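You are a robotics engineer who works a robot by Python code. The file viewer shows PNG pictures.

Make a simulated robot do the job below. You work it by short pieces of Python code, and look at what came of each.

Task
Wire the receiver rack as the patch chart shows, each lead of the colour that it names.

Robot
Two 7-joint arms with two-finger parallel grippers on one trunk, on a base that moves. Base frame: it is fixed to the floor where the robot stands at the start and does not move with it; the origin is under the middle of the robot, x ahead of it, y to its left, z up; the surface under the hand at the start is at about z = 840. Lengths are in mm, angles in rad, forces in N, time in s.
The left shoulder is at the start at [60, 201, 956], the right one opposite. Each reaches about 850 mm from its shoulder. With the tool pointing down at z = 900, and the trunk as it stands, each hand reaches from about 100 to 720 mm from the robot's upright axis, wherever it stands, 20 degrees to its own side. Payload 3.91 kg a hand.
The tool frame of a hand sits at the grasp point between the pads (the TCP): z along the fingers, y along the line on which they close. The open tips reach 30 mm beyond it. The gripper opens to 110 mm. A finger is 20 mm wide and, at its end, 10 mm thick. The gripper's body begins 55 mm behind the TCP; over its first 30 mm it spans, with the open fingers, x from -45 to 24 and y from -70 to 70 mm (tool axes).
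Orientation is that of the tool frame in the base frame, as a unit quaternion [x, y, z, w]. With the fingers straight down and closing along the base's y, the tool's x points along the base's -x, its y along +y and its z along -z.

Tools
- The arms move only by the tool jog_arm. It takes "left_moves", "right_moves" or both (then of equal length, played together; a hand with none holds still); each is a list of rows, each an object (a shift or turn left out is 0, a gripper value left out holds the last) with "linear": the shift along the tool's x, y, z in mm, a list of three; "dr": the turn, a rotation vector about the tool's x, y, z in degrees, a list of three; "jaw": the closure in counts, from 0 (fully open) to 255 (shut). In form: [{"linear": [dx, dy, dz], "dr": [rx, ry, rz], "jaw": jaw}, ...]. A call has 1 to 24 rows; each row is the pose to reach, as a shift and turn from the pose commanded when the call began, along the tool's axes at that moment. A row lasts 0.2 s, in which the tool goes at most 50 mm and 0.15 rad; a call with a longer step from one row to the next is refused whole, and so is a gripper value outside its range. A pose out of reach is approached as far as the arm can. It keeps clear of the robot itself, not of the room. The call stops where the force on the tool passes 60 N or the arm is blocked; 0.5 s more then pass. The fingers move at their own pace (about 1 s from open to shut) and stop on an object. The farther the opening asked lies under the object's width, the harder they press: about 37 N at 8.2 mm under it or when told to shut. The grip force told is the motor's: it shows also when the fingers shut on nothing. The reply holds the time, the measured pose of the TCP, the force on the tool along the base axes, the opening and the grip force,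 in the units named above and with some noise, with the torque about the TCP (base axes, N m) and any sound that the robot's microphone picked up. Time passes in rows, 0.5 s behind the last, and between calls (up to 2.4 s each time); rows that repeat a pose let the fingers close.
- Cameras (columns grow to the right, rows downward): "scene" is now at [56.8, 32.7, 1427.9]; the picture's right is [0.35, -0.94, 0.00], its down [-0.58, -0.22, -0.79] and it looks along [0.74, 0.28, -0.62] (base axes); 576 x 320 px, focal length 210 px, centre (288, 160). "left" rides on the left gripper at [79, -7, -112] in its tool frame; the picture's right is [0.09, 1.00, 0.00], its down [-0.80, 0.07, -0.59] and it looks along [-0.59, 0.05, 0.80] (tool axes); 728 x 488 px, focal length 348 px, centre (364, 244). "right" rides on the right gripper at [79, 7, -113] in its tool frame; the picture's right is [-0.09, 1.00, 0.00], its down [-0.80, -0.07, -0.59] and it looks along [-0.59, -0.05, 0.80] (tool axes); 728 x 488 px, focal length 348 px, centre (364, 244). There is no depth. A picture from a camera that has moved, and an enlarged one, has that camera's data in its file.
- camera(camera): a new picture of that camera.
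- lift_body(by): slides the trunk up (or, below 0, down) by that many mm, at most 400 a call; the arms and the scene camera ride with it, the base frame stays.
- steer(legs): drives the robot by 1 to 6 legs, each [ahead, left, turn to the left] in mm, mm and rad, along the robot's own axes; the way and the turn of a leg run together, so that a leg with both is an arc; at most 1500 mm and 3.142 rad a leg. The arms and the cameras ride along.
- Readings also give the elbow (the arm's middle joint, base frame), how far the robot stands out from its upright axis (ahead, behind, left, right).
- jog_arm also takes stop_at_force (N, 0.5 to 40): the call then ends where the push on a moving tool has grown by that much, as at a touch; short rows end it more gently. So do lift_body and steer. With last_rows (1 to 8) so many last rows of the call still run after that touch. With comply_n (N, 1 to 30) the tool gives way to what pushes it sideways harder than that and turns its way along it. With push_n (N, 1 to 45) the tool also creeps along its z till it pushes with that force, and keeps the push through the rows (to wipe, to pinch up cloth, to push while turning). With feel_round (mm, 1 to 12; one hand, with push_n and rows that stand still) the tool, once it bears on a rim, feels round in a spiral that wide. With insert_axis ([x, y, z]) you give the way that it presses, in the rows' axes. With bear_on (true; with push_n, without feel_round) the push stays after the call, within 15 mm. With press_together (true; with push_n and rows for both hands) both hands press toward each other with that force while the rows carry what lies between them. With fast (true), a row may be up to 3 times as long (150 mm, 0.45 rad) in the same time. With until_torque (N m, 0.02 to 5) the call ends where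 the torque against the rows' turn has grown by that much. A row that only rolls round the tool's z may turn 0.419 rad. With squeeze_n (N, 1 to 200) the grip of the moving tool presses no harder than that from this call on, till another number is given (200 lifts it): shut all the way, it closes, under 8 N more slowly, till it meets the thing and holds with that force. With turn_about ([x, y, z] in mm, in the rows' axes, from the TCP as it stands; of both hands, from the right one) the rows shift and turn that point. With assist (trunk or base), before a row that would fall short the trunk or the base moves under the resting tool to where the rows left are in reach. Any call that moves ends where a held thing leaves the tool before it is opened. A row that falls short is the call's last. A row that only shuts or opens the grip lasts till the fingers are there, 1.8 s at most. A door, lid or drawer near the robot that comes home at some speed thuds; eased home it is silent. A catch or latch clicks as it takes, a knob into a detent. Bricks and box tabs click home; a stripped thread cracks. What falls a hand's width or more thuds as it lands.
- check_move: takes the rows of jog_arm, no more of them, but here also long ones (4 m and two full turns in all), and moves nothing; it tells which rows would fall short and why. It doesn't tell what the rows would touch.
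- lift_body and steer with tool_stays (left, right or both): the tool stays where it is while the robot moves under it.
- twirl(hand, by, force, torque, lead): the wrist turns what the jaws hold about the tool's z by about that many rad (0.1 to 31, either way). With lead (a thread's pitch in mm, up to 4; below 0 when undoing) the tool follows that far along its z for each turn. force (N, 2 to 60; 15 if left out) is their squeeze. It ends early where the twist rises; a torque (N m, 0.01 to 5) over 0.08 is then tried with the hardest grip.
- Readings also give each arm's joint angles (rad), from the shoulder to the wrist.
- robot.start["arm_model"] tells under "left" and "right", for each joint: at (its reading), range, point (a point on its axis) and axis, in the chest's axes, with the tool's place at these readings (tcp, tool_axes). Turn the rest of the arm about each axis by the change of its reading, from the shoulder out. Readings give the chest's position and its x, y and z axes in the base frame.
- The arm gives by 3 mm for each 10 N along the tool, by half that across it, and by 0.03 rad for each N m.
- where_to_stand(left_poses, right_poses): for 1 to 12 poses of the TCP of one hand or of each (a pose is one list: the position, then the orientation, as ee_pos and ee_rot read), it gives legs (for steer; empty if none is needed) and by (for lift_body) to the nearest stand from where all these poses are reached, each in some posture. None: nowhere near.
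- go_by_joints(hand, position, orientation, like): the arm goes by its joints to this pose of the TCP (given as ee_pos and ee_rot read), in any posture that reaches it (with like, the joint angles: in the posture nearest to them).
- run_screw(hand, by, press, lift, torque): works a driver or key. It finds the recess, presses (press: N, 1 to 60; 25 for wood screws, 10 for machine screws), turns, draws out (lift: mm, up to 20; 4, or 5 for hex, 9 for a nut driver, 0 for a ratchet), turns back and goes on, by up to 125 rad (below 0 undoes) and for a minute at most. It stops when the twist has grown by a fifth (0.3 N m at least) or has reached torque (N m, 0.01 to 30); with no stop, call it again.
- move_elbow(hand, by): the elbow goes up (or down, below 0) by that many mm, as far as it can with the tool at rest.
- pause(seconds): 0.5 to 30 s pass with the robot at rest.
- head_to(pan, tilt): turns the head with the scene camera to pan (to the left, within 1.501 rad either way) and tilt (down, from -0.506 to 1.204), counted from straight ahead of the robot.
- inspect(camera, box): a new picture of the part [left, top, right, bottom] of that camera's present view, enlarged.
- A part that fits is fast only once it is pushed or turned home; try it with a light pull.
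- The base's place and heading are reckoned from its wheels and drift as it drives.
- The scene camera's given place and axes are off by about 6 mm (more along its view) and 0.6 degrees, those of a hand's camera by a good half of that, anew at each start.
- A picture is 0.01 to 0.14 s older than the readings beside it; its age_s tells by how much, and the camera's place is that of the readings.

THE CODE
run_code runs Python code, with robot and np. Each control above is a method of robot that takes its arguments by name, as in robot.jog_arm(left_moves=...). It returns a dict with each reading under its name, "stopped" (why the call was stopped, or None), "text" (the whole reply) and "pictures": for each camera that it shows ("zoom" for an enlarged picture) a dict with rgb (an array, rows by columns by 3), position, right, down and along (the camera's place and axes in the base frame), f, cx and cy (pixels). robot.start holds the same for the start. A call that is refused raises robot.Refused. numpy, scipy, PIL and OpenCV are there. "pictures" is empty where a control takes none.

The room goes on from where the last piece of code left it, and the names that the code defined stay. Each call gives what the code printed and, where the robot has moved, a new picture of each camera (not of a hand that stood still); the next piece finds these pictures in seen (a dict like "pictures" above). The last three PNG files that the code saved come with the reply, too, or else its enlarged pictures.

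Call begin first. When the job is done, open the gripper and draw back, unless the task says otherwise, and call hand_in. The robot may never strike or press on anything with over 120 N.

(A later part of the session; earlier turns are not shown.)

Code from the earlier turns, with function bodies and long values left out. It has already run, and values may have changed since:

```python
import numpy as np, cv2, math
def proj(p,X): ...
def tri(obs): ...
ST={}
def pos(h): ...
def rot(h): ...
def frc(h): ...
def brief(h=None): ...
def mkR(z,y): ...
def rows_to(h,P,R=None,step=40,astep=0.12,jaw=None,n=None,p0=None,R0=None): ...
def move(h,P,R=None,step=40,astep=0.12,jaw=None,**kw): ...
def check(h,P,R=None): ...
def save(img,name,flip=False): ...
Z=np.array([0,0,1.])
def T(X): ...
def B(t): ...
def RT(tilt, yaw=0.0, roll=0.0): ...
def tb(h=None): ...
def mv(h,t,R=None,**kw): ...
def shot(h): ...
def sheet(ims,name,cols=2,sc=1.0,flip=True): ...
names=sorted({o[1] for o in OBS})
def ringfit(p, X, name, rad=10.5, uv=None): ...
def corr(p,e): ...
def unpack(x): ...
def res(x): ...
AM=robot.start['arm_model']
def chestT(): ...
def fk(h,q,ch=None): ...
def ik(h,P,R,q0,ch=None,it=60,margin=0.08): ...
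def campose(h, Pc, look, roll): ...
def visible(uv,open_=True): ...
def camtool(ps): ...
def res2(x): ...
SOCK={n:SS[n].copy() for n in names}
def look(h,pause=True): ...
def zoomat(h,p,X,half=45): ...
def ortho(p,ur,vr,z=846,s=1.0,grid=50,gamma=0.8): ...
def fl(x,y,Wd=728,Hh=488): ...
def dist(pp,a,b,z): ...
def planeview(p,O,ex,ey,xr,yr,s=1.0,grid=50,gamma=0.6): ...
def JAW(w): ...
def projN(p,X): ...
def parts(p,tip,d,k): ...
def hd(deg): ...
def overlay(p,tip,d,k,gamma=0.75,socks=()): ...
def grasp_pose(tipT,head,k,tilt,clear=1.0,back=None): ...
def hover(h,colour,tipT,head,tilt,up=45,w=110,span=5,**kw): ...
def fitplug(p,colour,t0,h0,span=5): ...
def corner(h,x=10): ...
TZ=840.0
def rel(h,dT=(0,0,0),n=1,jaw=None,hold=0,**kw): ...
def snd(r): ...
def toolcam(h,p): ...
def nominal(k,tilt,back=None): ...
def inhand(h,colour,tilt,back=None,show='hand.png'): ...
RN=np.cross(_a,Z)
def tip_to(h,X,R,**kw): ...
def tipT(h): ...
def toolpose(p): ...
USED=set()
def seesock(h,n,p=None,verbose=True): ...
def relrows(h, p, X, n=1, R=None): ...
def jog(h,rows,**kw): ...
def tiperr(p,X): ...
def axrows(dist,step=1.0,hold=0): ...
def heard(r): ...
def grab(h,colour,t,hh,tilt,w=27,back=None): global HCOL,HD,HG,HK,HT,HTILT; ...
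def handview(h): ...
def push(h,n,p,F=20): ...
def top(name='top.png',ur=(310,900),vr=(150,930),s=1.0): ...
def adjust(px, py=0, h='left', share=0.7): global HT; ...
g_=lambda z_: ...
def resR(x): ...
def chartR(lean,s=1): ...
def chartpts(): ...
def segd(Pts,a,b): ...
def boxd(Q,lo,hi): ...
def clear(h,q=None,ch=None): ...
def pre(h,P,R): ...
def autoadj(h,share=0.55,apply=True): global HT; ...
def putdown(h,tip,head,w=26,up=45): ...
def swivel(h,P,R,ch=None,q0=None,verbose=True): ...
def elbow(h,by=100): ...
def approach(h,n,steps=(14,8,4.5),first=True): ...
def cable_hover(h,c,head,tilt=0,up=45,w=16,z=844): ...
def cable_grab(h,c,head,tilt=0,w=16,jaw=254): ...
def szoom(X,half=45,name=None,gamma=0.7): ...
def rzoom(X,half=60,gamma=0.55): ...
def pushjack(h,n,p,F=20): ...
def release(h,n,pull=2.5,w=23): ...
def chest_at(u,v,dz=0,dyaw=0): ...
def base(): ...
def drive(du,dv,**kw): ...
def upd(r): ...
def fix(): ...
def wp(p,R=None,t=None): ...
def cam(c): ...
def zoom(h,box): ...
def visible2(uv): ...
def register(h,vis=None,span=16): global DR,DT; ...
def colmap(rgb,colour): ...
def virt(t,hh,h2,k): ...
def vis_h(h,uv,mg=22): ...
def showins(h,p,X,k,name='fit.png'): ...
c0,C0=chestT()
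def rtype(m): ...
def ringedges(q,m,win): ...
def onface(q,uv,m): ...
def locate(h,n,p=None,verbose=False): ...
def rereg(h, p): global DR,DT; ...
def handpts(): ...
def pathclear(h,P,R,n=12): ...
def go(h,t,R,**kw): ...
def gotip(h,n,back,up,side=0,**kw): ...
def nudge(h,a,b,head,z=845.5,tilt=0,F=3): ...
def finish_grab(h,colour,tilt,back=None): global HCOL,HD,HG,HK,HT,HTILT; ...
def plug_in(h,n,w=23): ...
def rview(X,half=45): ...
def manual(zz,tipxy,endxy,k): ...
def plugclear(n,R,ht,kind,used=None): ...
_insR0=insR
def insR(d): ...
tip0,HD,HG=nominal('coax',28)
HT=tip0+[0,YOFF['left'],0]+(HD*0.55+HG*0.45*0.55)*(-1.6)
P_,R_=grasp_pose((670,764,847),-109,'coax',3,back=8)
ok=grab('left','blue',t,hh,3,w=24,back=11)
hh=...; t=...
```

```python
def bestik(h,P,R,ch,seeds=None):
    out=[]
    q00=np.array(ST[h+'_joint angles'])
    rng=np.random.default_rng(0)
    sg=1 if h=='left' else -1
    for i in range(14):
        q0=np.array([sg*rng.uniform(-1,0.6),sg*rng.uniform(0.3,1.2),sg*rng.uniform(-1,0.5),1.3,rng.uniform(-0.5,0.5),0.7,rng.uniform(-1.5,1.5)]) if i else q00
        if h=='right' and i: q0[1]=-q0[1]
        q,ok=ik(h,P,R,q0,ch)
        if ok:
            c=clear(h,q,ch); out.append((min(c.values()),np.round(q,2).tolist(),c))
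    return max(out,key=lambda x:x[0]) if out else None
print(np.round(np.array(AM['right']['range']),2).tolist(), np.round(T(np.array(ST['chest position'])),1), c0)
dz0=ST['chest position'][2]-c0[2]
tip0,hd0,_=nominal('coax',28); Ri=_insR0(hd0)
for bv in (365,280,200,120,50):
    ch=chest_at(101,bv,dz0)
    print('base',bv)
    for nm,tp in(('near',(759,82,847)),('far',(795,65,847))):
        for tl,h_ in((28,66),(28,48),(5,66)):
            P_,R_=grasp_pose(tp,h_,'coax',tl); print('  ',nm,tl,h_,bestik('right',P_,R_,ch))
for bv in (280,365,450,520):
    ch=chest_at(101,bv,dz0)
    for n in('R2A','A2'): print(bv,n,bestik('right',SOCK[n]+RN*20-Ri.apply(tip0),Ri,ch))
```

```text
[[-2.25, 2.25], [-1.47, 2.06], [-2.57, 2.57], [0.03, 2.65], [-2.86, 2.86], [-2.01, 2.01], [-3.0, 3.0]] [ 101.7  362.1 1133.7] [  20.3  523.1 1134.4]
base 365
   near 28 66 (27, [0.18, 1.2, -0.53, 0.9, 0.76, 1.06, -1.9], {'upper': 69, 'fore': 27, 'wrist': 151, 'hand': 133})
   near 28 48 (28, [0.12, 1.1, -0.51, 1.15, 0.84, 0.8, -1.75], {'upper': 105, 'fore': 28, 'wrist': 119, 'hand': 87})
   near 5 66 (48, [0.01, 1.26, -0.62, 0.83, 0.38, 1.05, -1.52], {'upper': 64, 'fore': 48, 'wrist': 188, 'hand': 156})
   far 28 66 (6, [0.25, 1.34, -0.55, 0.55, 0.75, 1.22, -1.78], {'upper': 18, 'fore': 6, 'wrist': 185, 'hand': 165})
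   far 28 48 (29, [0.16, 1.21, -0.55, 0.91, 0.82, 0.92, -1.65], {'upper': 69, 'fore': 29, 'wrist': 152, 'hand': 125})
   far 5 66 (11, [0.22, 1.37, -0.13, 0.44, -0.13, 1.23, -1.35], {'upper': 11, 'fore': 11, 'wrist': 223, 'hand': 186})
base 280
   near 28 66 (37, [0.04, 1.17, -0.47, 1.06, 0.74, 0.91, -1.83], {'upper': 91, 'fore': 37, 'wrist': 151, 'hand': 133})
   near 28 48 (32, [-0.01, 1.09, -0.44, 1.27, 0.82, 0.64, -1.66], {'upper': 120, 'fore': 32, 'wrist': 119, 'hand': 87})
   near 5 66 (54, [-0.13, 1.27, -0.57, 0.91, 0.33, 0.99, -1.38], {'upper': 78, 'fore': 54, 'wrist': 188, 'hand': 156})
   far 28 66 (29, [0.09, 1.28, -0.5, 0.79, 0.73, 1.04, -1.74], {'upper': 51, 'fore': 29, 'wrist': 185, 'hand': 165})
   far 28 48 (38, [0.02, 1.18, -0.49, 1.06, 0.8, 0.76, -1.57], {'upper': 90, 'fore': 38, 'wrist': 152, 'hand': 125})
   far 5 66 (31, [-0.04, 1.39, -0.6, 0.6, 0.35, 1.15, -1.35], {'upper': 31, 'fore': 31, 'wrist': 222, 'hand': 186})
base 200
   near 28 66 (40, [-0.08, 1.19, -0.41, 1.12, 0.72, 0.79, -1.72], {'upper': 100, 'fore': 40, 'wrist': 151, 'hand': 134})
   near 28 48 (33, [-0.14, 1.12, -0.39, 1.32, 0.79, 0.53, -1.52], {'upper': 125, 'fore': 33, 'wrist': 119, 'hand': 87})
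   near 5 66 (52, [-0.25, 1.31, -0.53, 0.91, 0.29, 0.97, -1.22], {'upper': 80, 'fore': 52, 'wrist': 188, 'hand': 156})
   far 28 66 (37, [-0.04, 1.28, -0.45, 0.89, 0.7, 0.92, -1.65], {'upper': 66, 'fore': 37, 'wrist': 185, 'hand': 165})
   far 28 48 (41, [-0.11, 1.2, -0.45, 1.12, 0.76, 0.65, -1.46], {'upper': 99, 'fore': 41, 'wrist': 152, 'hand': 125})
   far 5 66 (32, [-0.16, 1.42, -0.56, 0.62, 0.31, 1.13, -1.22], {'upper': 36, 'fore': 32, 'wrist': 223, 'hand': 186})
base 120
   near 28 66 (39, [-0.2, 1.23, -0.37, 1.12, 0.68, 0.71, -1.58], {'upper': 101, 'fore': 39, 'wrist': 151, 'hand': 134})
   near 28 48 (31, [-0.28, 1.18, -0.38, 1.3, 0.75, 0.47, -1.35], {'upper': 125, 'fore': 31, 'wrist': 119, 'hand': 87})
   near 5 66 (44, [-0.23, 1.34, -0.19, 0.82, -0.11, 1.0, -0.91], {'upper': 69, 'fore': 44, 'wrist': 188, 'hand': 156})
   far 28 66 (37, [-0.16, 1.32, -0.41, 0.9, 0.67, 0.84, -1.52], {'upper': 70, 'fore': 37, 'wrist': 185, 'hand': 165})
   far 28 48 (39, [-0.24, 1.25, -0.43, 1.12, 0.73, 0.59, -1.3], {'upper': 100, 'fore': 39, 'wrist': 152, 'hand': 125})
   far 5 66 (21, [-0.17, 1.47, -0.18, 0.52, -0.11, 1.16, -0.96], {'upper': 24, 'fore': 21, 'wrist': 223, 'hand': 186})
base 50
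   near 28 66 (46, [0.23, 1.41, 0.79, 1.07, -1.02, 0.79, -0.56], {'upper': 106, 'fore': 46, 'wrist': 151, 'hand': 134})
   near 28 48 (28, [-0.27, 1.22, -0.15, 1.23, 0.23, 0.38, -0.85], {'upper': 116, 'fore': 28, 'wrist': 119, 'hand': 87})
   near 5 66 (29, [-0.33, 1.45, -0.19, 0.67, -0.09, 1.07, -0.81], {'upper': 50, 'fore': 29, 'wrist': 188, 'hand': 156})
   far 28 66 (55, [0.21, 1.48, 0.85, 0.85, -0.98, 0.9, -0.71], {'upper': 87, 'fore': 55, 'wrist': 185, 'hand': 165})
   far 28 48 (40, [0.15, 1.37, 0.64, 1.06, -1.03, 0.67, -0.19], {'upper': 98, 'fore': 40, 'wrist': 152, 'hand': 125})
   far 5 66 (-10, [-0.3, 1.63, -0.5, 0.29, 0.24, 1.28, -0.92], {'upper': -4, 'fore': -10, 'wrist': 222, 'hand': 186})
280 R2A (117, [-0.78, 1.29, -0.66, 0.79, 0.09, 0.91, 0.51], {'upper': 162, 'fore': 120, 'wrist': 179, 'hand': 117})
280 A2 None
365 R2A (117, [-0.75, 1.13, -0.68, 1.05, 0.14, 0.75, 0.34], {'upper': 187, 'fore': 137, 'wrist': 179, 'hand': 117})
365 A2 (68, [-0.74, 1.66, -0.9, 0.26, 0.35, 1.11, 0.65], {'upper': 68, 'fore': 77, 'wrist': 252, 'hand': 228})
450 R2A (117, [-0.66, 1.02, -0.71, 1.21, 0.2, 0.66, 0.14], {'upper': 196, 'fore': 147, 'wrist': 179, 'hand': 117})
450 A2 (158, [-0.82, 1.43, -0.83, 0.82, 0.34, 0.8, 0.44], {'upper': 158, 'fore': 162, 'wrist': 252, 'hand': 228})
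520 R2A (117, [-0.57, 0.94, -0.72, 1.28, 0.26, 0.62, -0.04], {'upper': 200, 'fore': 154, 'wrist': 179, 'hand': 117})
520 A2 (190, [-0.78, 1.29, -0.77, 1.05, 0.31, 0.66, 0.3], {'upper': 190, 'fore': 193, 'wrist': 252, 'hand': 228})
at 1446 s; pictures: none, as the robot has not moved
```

```python
drive(0,-85)
go('left',(600,480,1150),RT(25,-5),jaw=JAW(110))
p=look('left'); print({m:np.round(proj(p,SOCK[m])).tolist() for m in names if m not in USED})
register('left')
q=locate('left','A2',verbose=True)
```

```text
base [100.51, 277.752, 0.167] None {'upper': 280, 'fore': 460, 'wrist': 421, 'hand': 329} {'upper': 254, 'fore': 341, 'wrist': 286, 'hand': 182}
go [600, 480, 1150] (134, 171) {'upper': 279, 'fore': 234, 'wrist': 192, 'hand': 134} F [-0.2  0.  -0.3]
{'A2': [444.0, 170.0], 'IN3': [246.0, 125.0], 'R1B': [441.0, 217.0], 'R2A': [280.0, 214.0]}
register 4 rings; shift [-1.5846, 1.5634, -0.0006, -1.3082] rms 0.23
base [98.843, 279.431, 0.166]
[('A1', 12), ('A2', 36), ('A3', 19), ('IN1', 17), ('R1U', 29), ('R2A', 20), ('R3U', 14)] [-0.6, -1.5, 1.2] [-0.4, 0.9, 0.4] med 0.35
at 1452 s; pictures: scene, right, left, 1689_zoom.png
```

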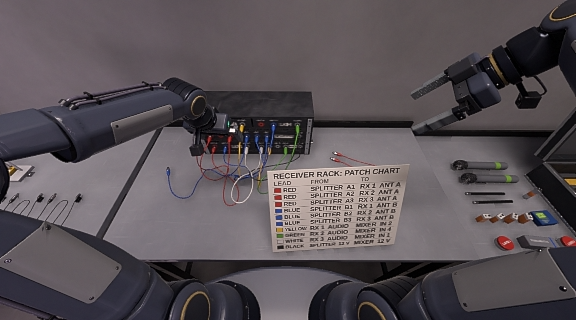

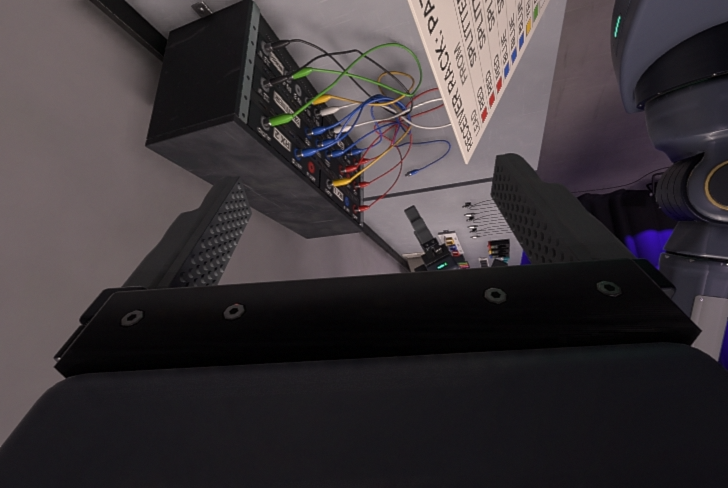

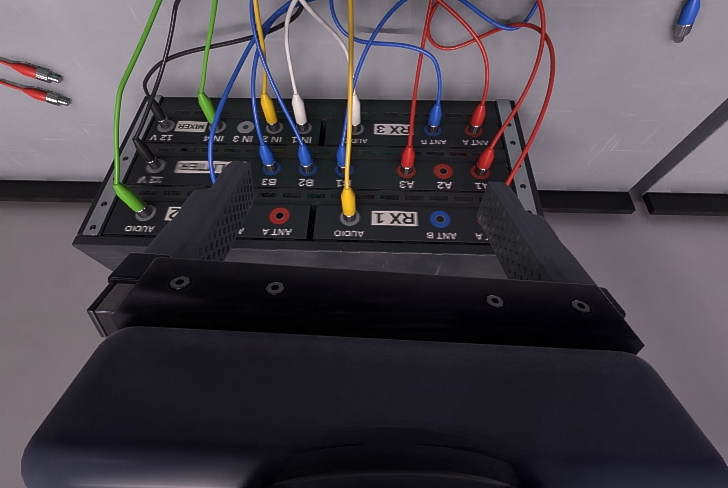

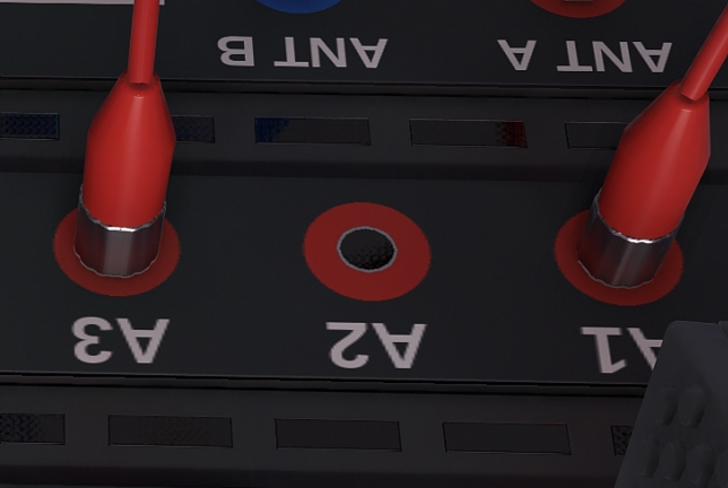

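```python
go('left',(520,560,1180),RT(35,-60))
go('left',(505,520,1130),RT(62,-90))
P_,R_=grasp_pose((759,82,847),66,'coax',22)
go('right',(680,20,1200),RT(22,60),jaw=JAW(40))
elbow('right',60)
go('right',T(P_+Z*170),R_)
elbow('right',60); tb('right')
save(look('left')['rgb'],'l.png',True)
```

```text
go [520, 560, 1180] (134, 173) {'upper': 282, 'fore': 365, 'wrist': 308, 'hand': 195} F [-0.1  0.9 -0.5]
go [505, 520, 1130] (157, 232) {'upper': 282, 'fore': 344, 'wrist': 280, 'hand': 157} F [ 0.6 -0.3  0.5]
go [680, 20, 1200] (129, 196) {'upper': 252, 'fore': 250, 'wrist': 218, 'hand': 147} F [-0.4 -0.6  0.3]
elbow [ 335.3   20.2 1416.4] [-0.22, 0.55, -0.53, 1.09, 0.3, 1.37, -1.32] {'upper': 252, 'fore': 250, 'wrist': 218, 'hand': 148} None
go [745.0, 50.0, 1043.0] (125, 104) {'upper': 182, 'fore': 145, 'wrist': 173, 'hand': 133} F [-0.7  0.6  0.1]
elbow [ 421.7   27.9 1344.4] [-0.09, 0.88, -0.45, 1.03, 0.4, 1.14, -1.48] {'upper': 182, 'fore': 145, 'wrist': 173, 'hand': 133} None
right T [ 742.7   47.9 1043.2] z [0.152, 0.333, -0.931] y [-0.911, 0.413, -0.001] F [0.4 0.5 0.1] w 39.8 gf 0.0 q [-0.09, 0.88, -0.45, 1.03, 0.4, 1.14, -1.48] elb [ 421.7   27.9 1344.4]
at 1461 s; pictures: scene, right, left, l.png
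```

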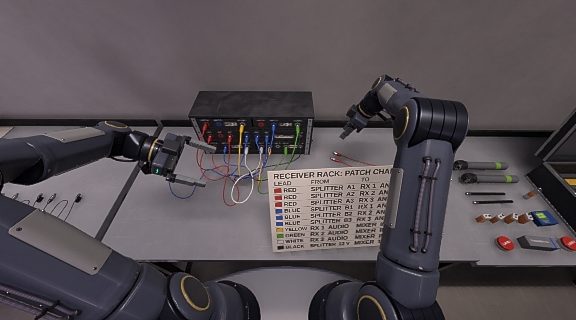

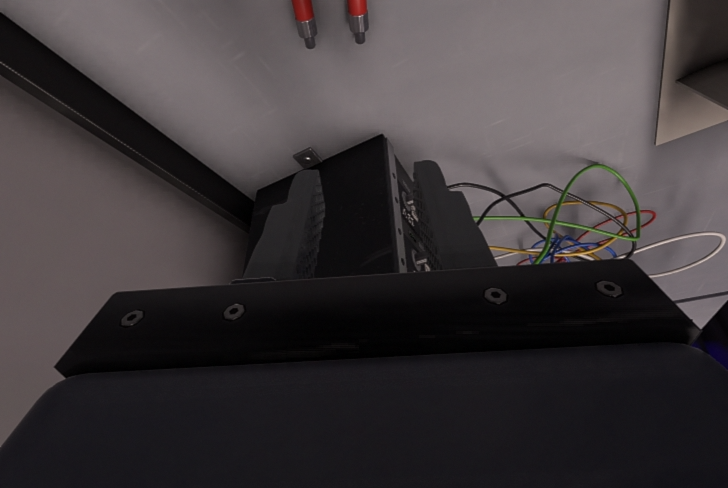

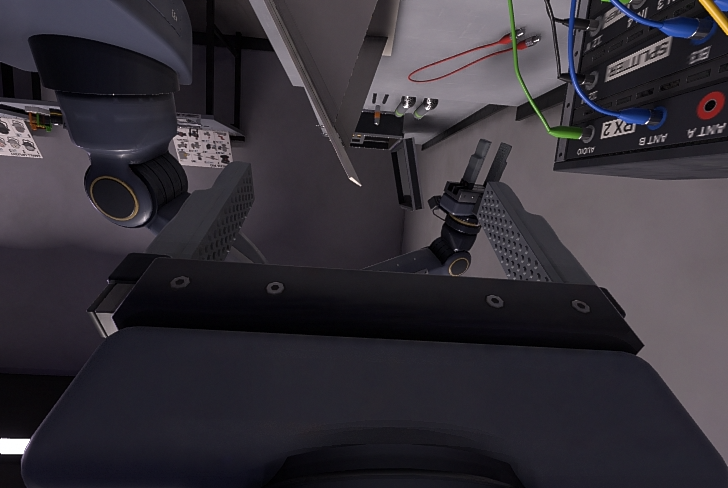

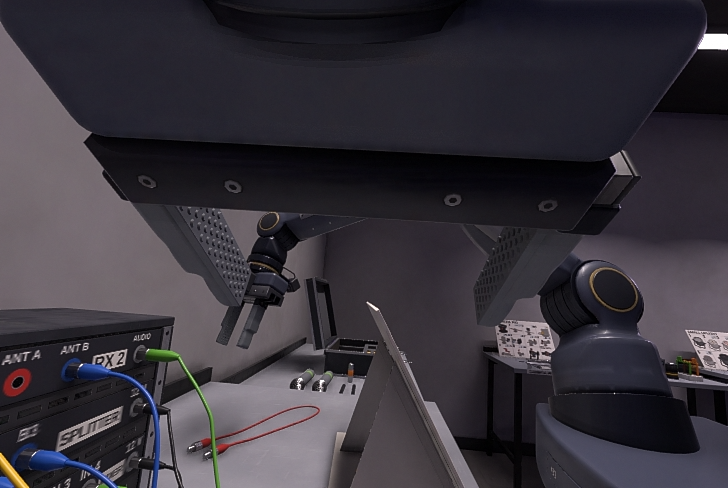

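```python
go('right',T(P_+Z*100),R_); elbow('right',40)
t,hh=hover('right','red',(759,82,847),66,22,up=55,w=40,span=6); elbow('right',40)
p=look('left'); save(zoomat('left',p,B([520,30,1120]),200)['rgb'],'l.png',True)
```

```text
go [745.0, 50.0, 973.0] (131, 104) {'upper': 152, 'fore': 100, 'wrist': 160, 'hand': 136} F [-0.1  0.4  0.4]
elbow [ 445.2   29.6 1314.4] [-0.04, 0.98, -0.42, 1.07, 0.45, 1.02, -1.57] {'upper': 152, 'fore': 100, 'wrist': 160, 'hand': 136} None
plug [760.   82.1 847. ] 65.0
right T [744.6  48.8 928.4] z [0.156, 0.352, -0.923] y [-0.915, 0.403, -0.001] F [ 0.9 -0.2  0.6] w 39.8 gf 0.0 q [0.01, 1.05, -0.39, 1.08, 0.47, 0.94, -1.62] elb [ 454.7   21.1 1292.4]
elbow [ 454.7   21.1 1292.4] [0.01, 1.05, -0.39, 1.08, 0.47, 0.94, -1.62] {'upper': 130, 'fore': 74, 'wrist': 152, 'hand': 153} None
at 1465 s; pictures: scene, right, fit.png, l.png
```

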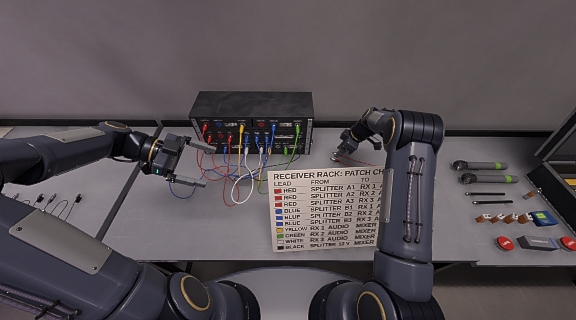

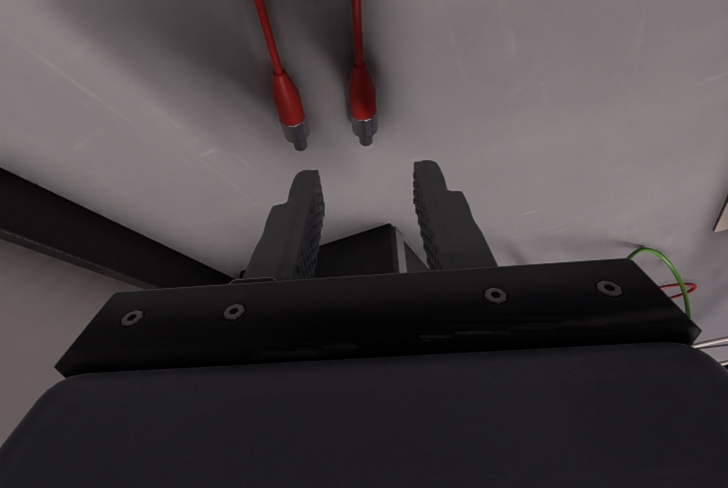

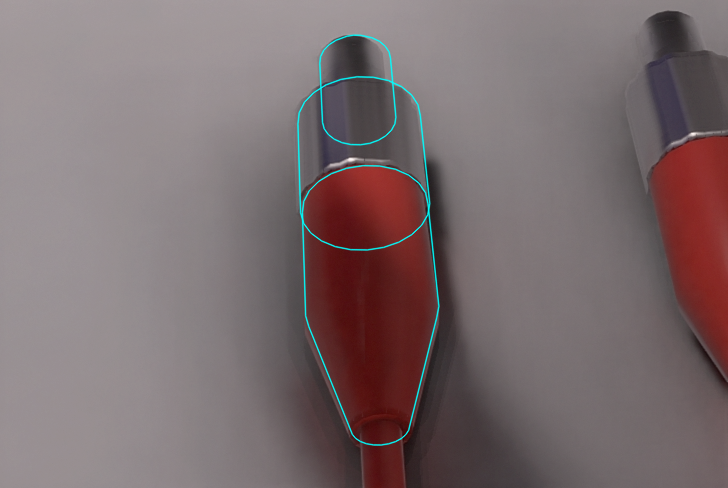

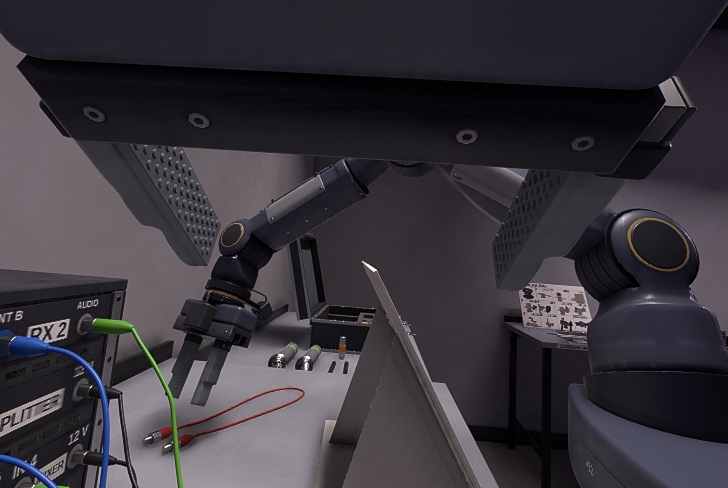

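```python
ok=grab('right','red',t,hh,24,w=26); print(ok,clear('right'))
if ok: autoadj('right')
```

```text
stopped: stopped in row 8 (right hand): the force on the tool changed by as much as was asked; the commanded pose now lies on the row's line, as far along as the tool got
touch at [746.4  51.4 839.3] aim [745.8  51.7 840. ]
width 12.6
width 12.6 F [-0.9 -0.1 -0.3]
True {'upper': 123, 'fore': 65, 'wrist': 148, 'hand': 148}
auto shift -0.45 contrast 1.0 0.0
at 1472 s; pictures: scene, right, hand.png
```

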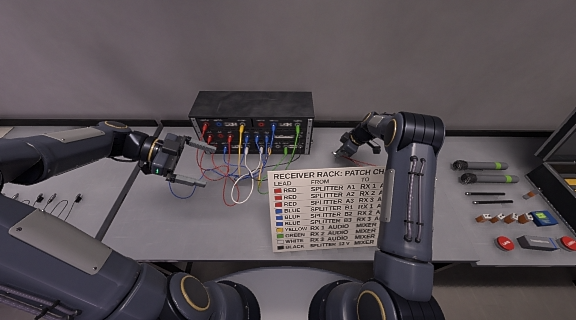

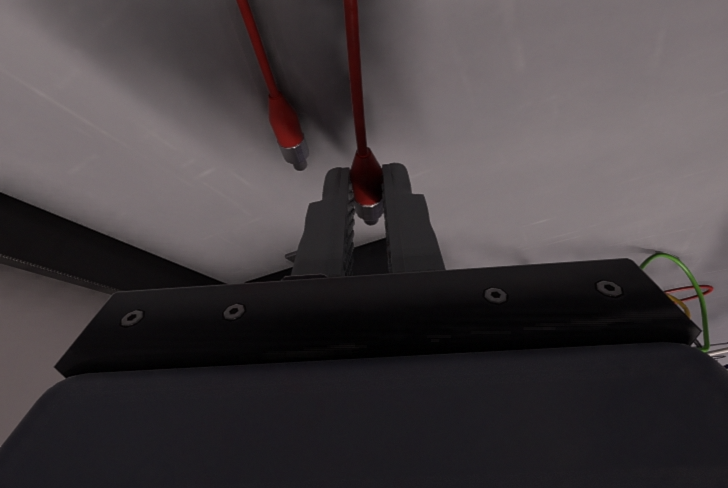

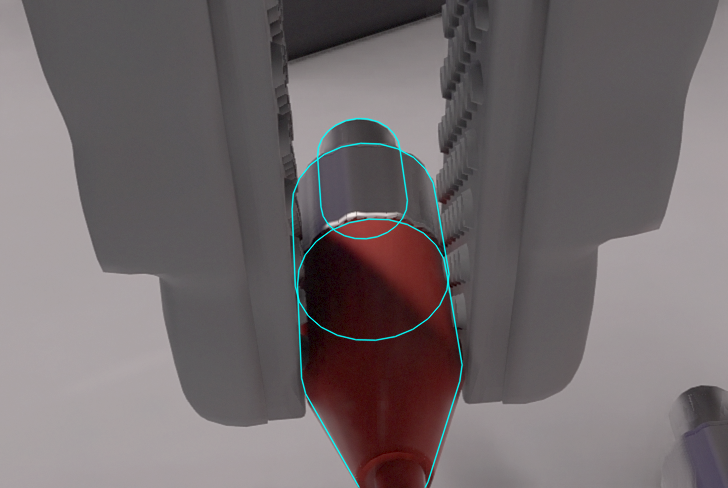

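```python
go('left',(560,660,1130),RT(50,-75))
R=insR(HD)
go('right',(720,40,1060),RT(24,45),stop_at_force=2.5)
go('right',(690,120,1130),RT(24,10),stop_at_force=2.5)
elbow('right',40)
go('right',(680,375,1120),R,stop_at_force=2.5)
elbow('right',40)
print(plugclear('R2A',R,HT,'coax'))
save(look('left')['rgb'],'l.png',True)
```

```text
go [560, 660, 1130] (156, 197) {'upper': 281, 'fore': 434, 'wrist': 405, 'hand': 292} F [-0.4 -0.4  0.2]
go [720, 40, 1060] (80, 104) {'upper': 219, 'fore': 144, 'wrist': 139, 'hand': 78} F [-0.8  0.4 -0.2]
go [690, 120, 1130] (70, 86) {'upper': 255, 'fore': 190, 'wrist': 155, 'hand': 93} F [ 0.7 -0.   0.2]
elbow [ 316.7  132.2 1432.1] [-0.77, 0.69, -0.93, 1.47, 0.33, 0.81, -0.34] {'upper': 255, 'fore': 190, 'wrist': 155, 'hand': 93} None
go [680, 375, 1120] (87, 82) {'upper': 245, 'fore': 176, 'wrist': 156, 'hand': 89} F [0.  0.  0.6]
elbow [ 335.5  214.5 1390.3] [-0.88, 0.96, -0.46, 1.12, -0.17, 0.96, 0.65] {'upper': 238, 'fore': 182, 'wrist': 156, 'hand': 89} None
{'R2B': np.float64(21.6)}
at 1498 s; pictures: scene, right, left, l.png
```

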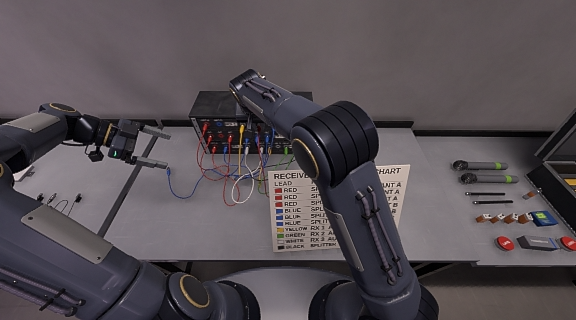

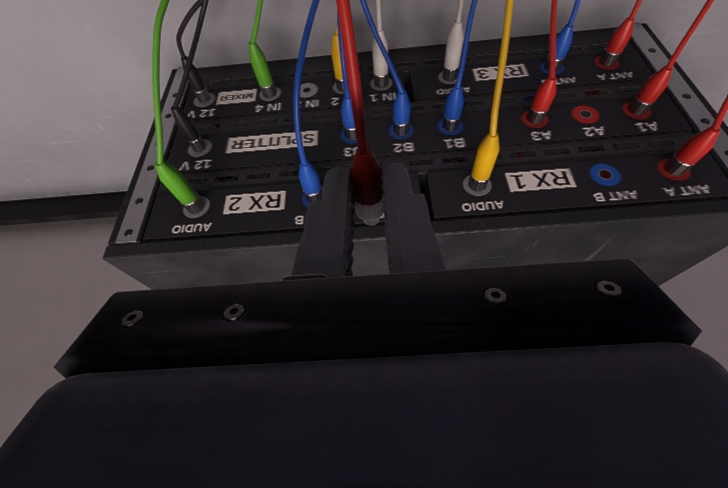

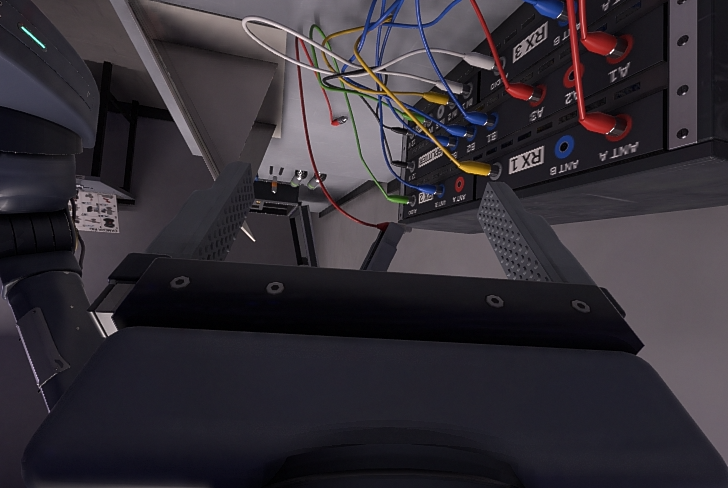

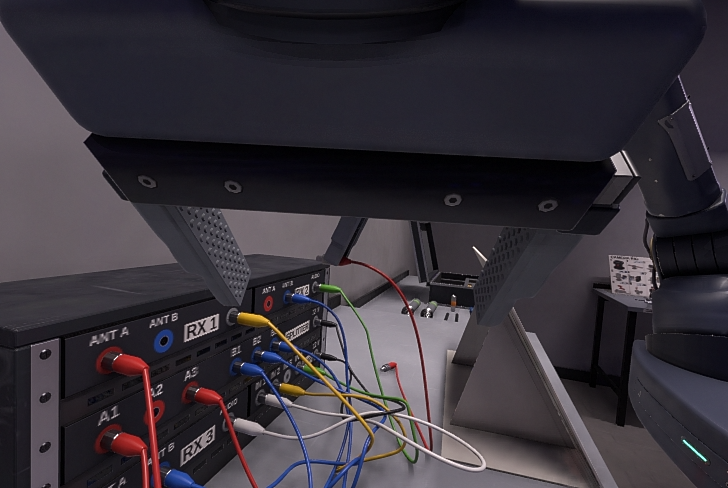

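```python
gotip('right','R2A',42,15,stop_at_force=2.5)
print(plug_in('right','R2A',w=23))
```

```text
go [706.0, 383.0, 1067.0] (77, 55) {'upper': 212, 'fore': 143, 'wrist': 144, 'hand': 76} F [-0.2 -0.2 -0.4]
{'upper': 192, 'fore': 133, 'wrist': 154, 'hand': 87}
[-4.4 -0.   0.4] [ 0.  -0.1 -0.4]
SOUND ['heard: snap']
stopped: stopped in row 19 (right hand): the force on the tool changed by as much as was asked; the commanded pose now lies on the row's line, as far along as the tool got
after push [ 7.8 -0.3  1.2] [-0.   0.3 -0.4] F [-5.6 -3.   1.5] heard snap
pull test [ 7.7 -0.3  1.2] F [ 3.4 -2.6  1.8]
True
at 1518 s; pictures: scene, right, in.png
```

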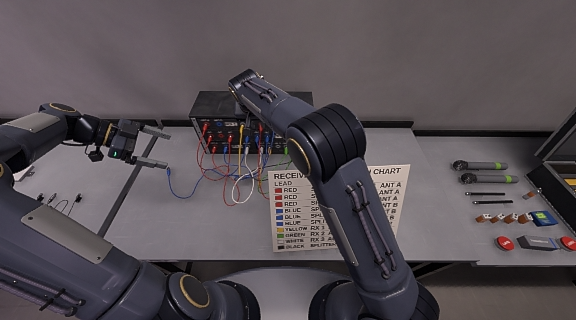

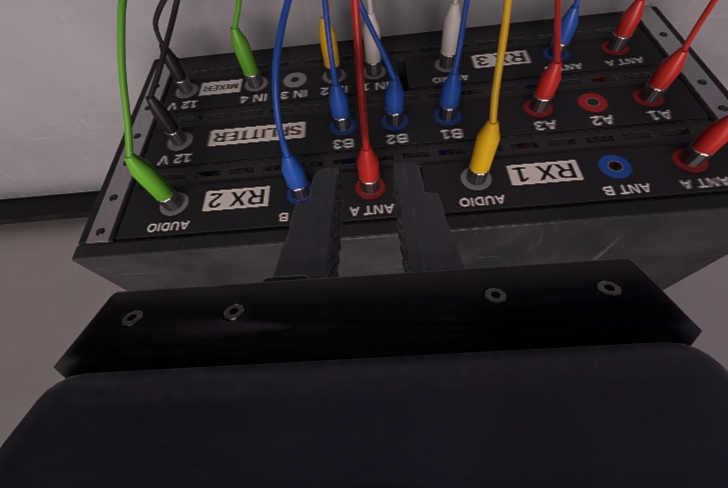

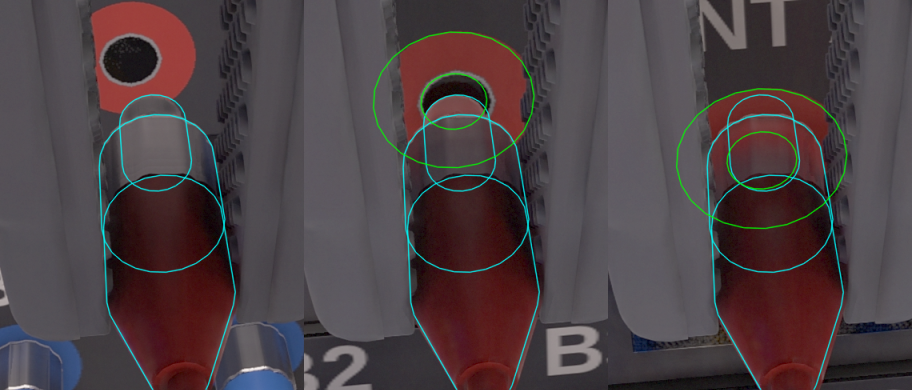

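```python
go('right',(690,330,1130),RT(20,0))
go('right',(680,90,1130),RT(3,0),jaw=JAW(110))
p=look('right'); save(ortho(p,(520,860),(-140,360),TZ+6,0.6,50),'o.png')
p=look('left'); save(zoomat('left',p,B([700,150,860]),160)['rgb'],'l.png',True)
```

```text
go [690, 330, 1130] (93, 67) {'upper': 235, 'fore': 199, 'wrist': 174, 'hand': 111} F [ 0.5 -1.4  0.8]
go [680, 90, 1130] (112, 85) {'upper': 235, 'fore': 214, 'wrist': 186, 'hand': 140} F [ 0.7  0.2 -0.5]
at 1521 s; pictures: scene, right, o.png, l.png
```

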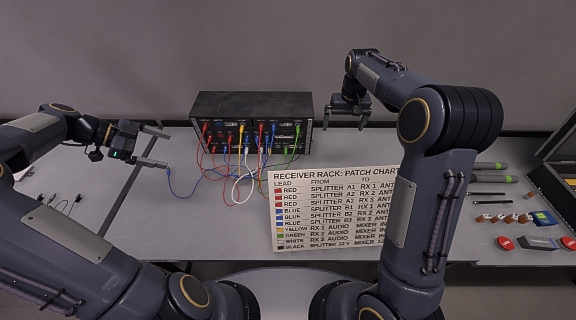

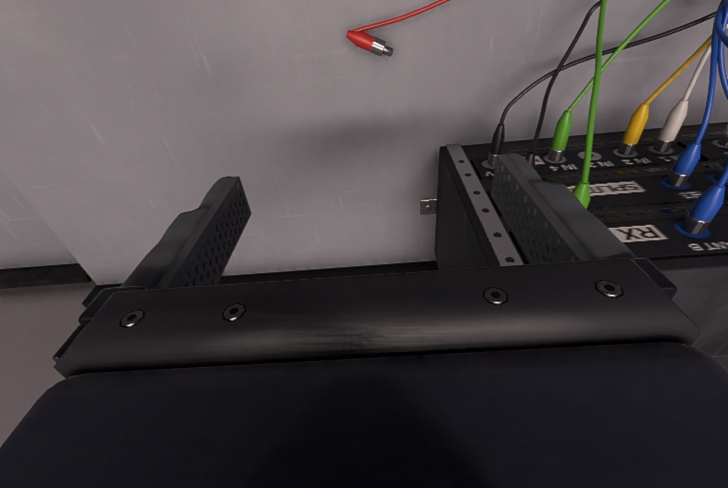

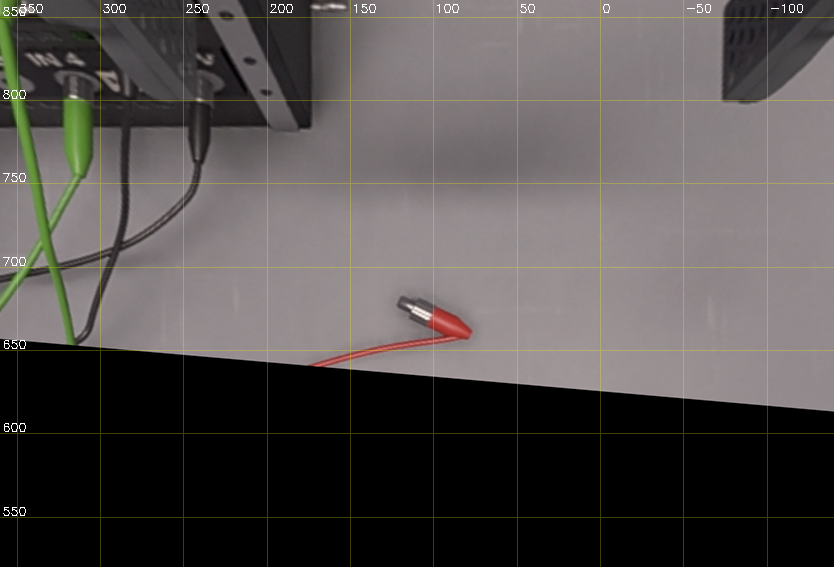

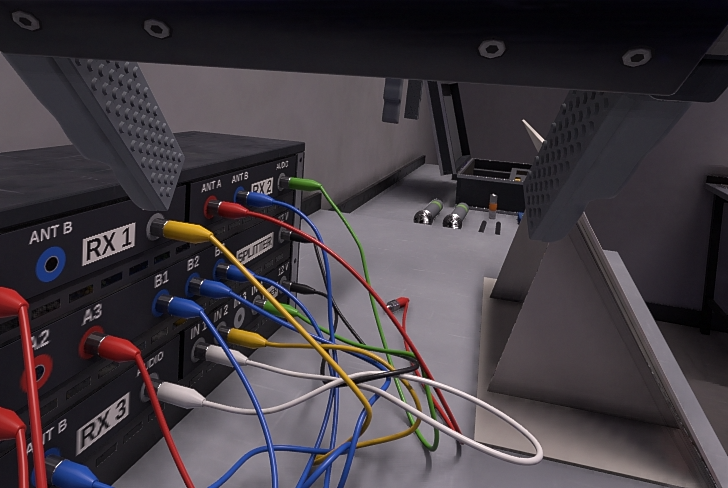

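```python
ch=None
P_,R_=grasp_pose((680,121,847),64,'coax',3,back=8); print(bestik('right',P_,R_,None)); pre('right',P_,R_)
for tp,h_ in(((770,70,847),25),((790,70,847),25),((800,60,847),20),((790,60,847),35),((780,30,847),10)):
    P_,R_=grasp_pose(tp,h_,'coax',28); print(tp,h_,bestik('right',P_,R_,None)); 
    P_,R_=grasp_pose(tp,h_,'coax',3,back=8); print('    vert',bestik('right',P_,R_,None))
```

```text
(50, [-0.12, 1.07, -0.22, 1.33, -0.16, 0.74, -0.98], {'upper': 135, 'fore': 50, 'wrist': 123, 'hand': 92})
pre True [-0.07, 1.06, -0.14, 1.33, -0.27, 0.75, -0.91] {'upper': 133, 'fore': 49, 'wrist': 123, 'hand': 92}
(770, 70, 847) 25 (22, [0.11, 1.01, -0.14, 1.41, 0.23, 0.28, -0.87], {'upper': 135, 'fore': 22, 'wrist': 101, 'hand': 61})
    vert (54, [-0.07, 1.26, -0.36, 0.86, 0.02, 0.98, -0.48], {'upper': 73, 'fore': 54, 'wrist': 200, 'hand': 144})
(790, 70, 847) 25 (30, [0.1, 1.05, -0.15, 1.31, 0.22, 0.33, -0.85], {'upper': 123, 'fore': 30, 'wrist': 120, 'hand': 79})
    vert (43, [-0.04, 1.33, -0.35, 0.69, 0.02, 1.07, -0.48], {'upper': 48, 'fore': 43, 'wrist': 220, 'hand': 162})
(800, 60, 847) 20 (33, [0.07, 1.07, -0.2, 1.28, 0.23, 0.32, -0.75], {'upper': 120, 'fore': 33, 'wrist': 125, 'hand': 87})
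    vert (34, [0.01, 1.36, -0.28, 0.6, -0.06, 1.12, -0.38], {'upper': 34, 'fore': 34, 'wrist': 228, 'hand': 170})
(790, 60, 847) 35 (28, [0.21, 1.06, -0.05, 1.23, 0.18, 0.46, -1.05], {'upper': 113, 'fore': 28, 'wrist': 129, 'hand': 91})
    vert (40, [0.02, 1.32, -0.21, 0.67, -0.12, 1.09, -0.63], {'upper': 45, 'fore': 40, 'wrist': 220, 'hand': 159})
(780, 30, 847) 10 (24, [0.04, 1.02, -0.27, 1.41, 0.27, 0.22, -0.62], {'upper': 136, 'fore': 24, 'wrist': 100, 'hand': 64})
    vert (48, [-0.02, 1.29, -0.42, 0.77, 0.08, 1.02, -0.3], {'upper': 61, 'fore': 48, 'wrist': 206, 'hand': 147})
at 1521 s; pictures: none, as the robot has not moved
```

```python
go('left',(505,520,1130),RT(62,-90))
P_,R_=grasp_pose((680,121,847),64,'coax',3,back=8)
go('right',T(P_+Z*150),R_,jaw=JAW(40)); elbow('right',40)
t,hh=hover('right','red',(680,121,847),64,3,up=50,w=40,span=4); elbow('right',40)
p=look('left'); save(zoomat('left',p,B([520,30,1120]),200)['rgb'],'l.png',True)
```

```text
go [505, 520, 1130] (157, 196) {'upper': 282, 'fore': 342, 'wrist': 278, 'hand': 155} F [ 0.1 -0.5  1. ]
go [676.0, 112.0, 1021.0] (81, 67) {'upper': 206, 'fore': 137, 'wrist': 129, 'hand': 85} F [ 0.3 -0.2  0.1]
elbow [ 396.4   74.8 1377.6] [-0.32, 0.82, -0.39, 1.32, -0.04, 1.03, -1.03] {'upper': 209, 'fore': 138, 'wrist': 129, 'hand': 85} None
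plug [679.4 120.8 847. ] 64.4
right T [668.8 101.5 920.7] z [0.021, 0.042, -0.999] y [-0.899, 0.438, -0.0] F [-0.5  0.6  0. ] w 39.8 gf 0.0 q [-0.22, 0.96, -0.35, 1.39, -0.03, 0.81, -1.07] elb [ 430.6   72.  1337.8]
elbow [ 430.6   72.  1337.8] [-0.22, 0.96, -0.35, 1.39, -0.03, 0.81, -1.07] {'upper': 170, 'fore': 74, 'wrist': 113, 'hand': 87} None
at 1530 s; pictures: scene, right, left, fit.png, l.png
```

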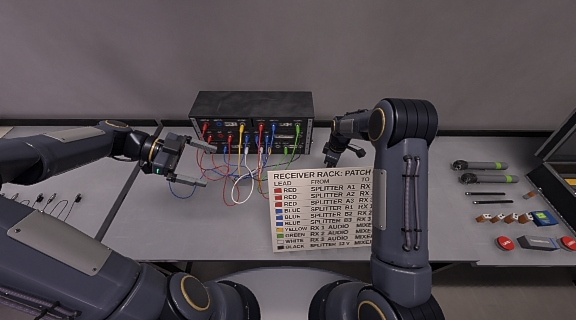

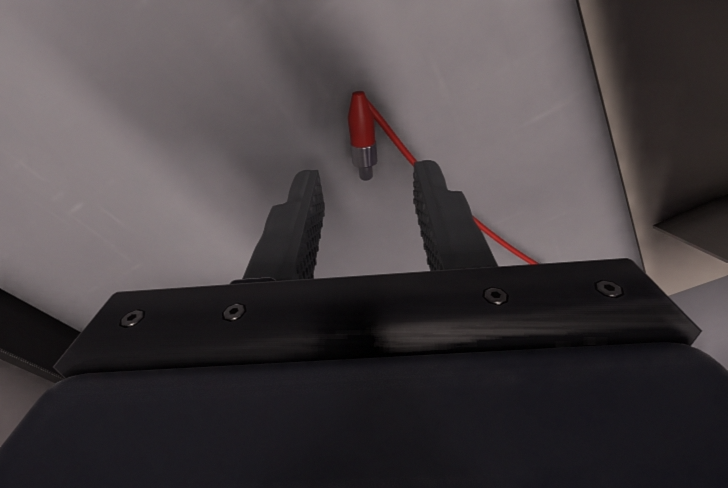

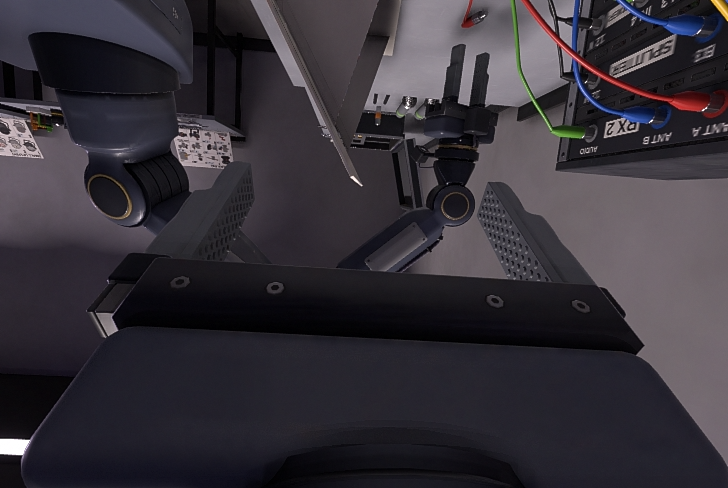

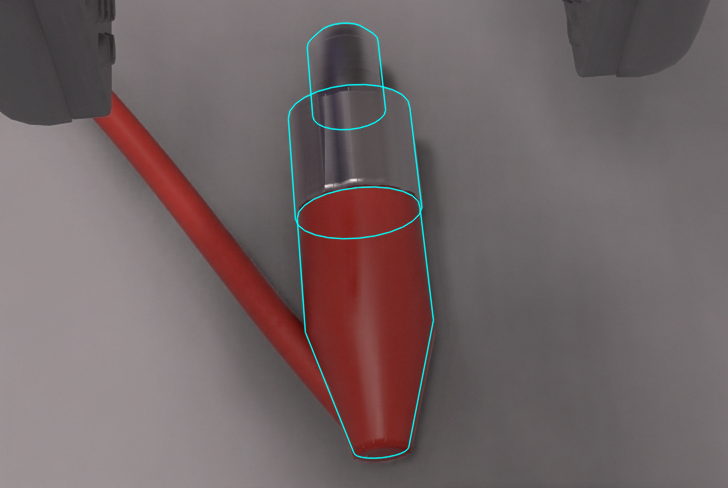

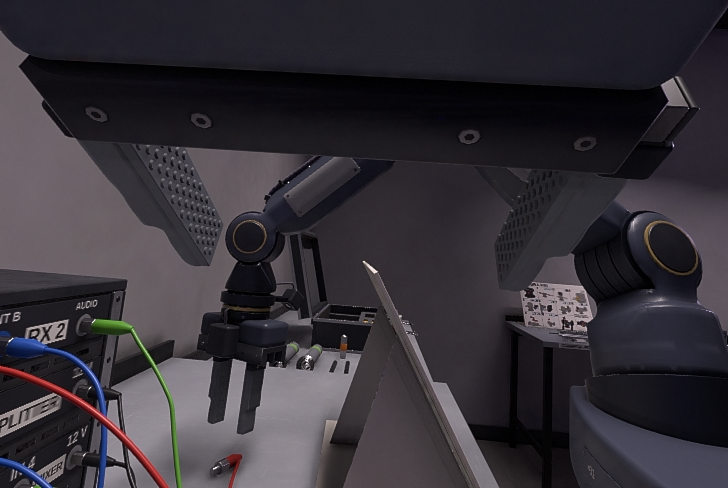

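```python
ok=grab('right','red',t-1.2*T(hd(hh+90)),hh,3,w=20,back=7); print(ok,clear('right'))
if ok:
    go('right',(730,70,915),RT(3,35),stop_at_force=2.5); elbow('right',30)
    putdown('right',(785,60),22,w=26,up=60); print(clear('right'))
    P_,R_=grasp_pose((785,60,847),22,'coax',28)
    go('right',T(P_+Z*100),R_,jaw=JAW(40)); elbow('right',40)
    t,hh=hover('right','red',(785,60,847),22,28,up=55,w=40,span=6); elbow('right',40)
    p=look('left'); save(zoomat('left',p,B([520,30,1120]),200)['rgb'],'l.png',True)
```

```text
stopped: stopped in row 7 (right hand): the force on the tool changed by as much as was asked; the commanded pose now lies on the row's line, as far along as the tool got
touch at [673.6 106.  840.5] aim [673.1 104.9 840. ]
width 12.3
width 12.3 F [ 0.5  0.2 -0.1]
True {'upper': 160, 'fore': 71, 'wrist': 120, 'hand': 100}
go [730, 70, 915] (101, 60) {'upper': 129, 'fore': 83, 'wrist': 166, 'hand': 116} F [ 0.4  0.4 -1.5]
elbow [ 459.3   80.  1297.3] [-0.18, 1.1, -0.46, 1.09, 0.1, 0.93, -0.7] {'upper': 129, 'fore': 83, 'wrist': 166, 'hand': 116} None
stopped: stopped in row 6 (right hand): the force on the tool changed by as much as was asked; the commanded pose now lies on the row's line, as far along as the tool got
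down at [770.4  54.7 841.1]
{'upper': 89, 'fore': 81, 'wrist': 214, 'hand': 152}
go [749.0, 45.0, 972.0] (91, 51) {'upper': 187, 'fore': 80, 'wrist': 108, 'hand': 91} F [ 0.2 -0.  -0.2]
elbow [ 414.9   14.  1348.3] [-0.04, 0.84, -0.28, 1.39, 0.25, 0.47, -0.76] {'upper': 187, 'fore': 79, 'wrist': 108, 'hand': 91} None
plug [784.8  59.7 847. ] 20.3
right T [749.3  46.4 927.9] z [0.438, 0.172, -0.882] y [-0.369, 0.929, -0.002] F [-1.   0.2  0.2] w 40.6 gf 0.2 q [0.01, 0.92, -0.24, 1.38, 0.26, 0.39, -0.78] elb [ 432.5    9.2 1323.3]
elbow [ 432.5    9.2 1323.3] [0.01, 0.92, -0.24, 1.38, 0.26, 0.39, -0.78] {'upper': 165, 'fore': 56, 'wrist': 102, 'hand': 88} None
at 1551 s; pictures: scene, right, hand.png, fit.png, l.png
```

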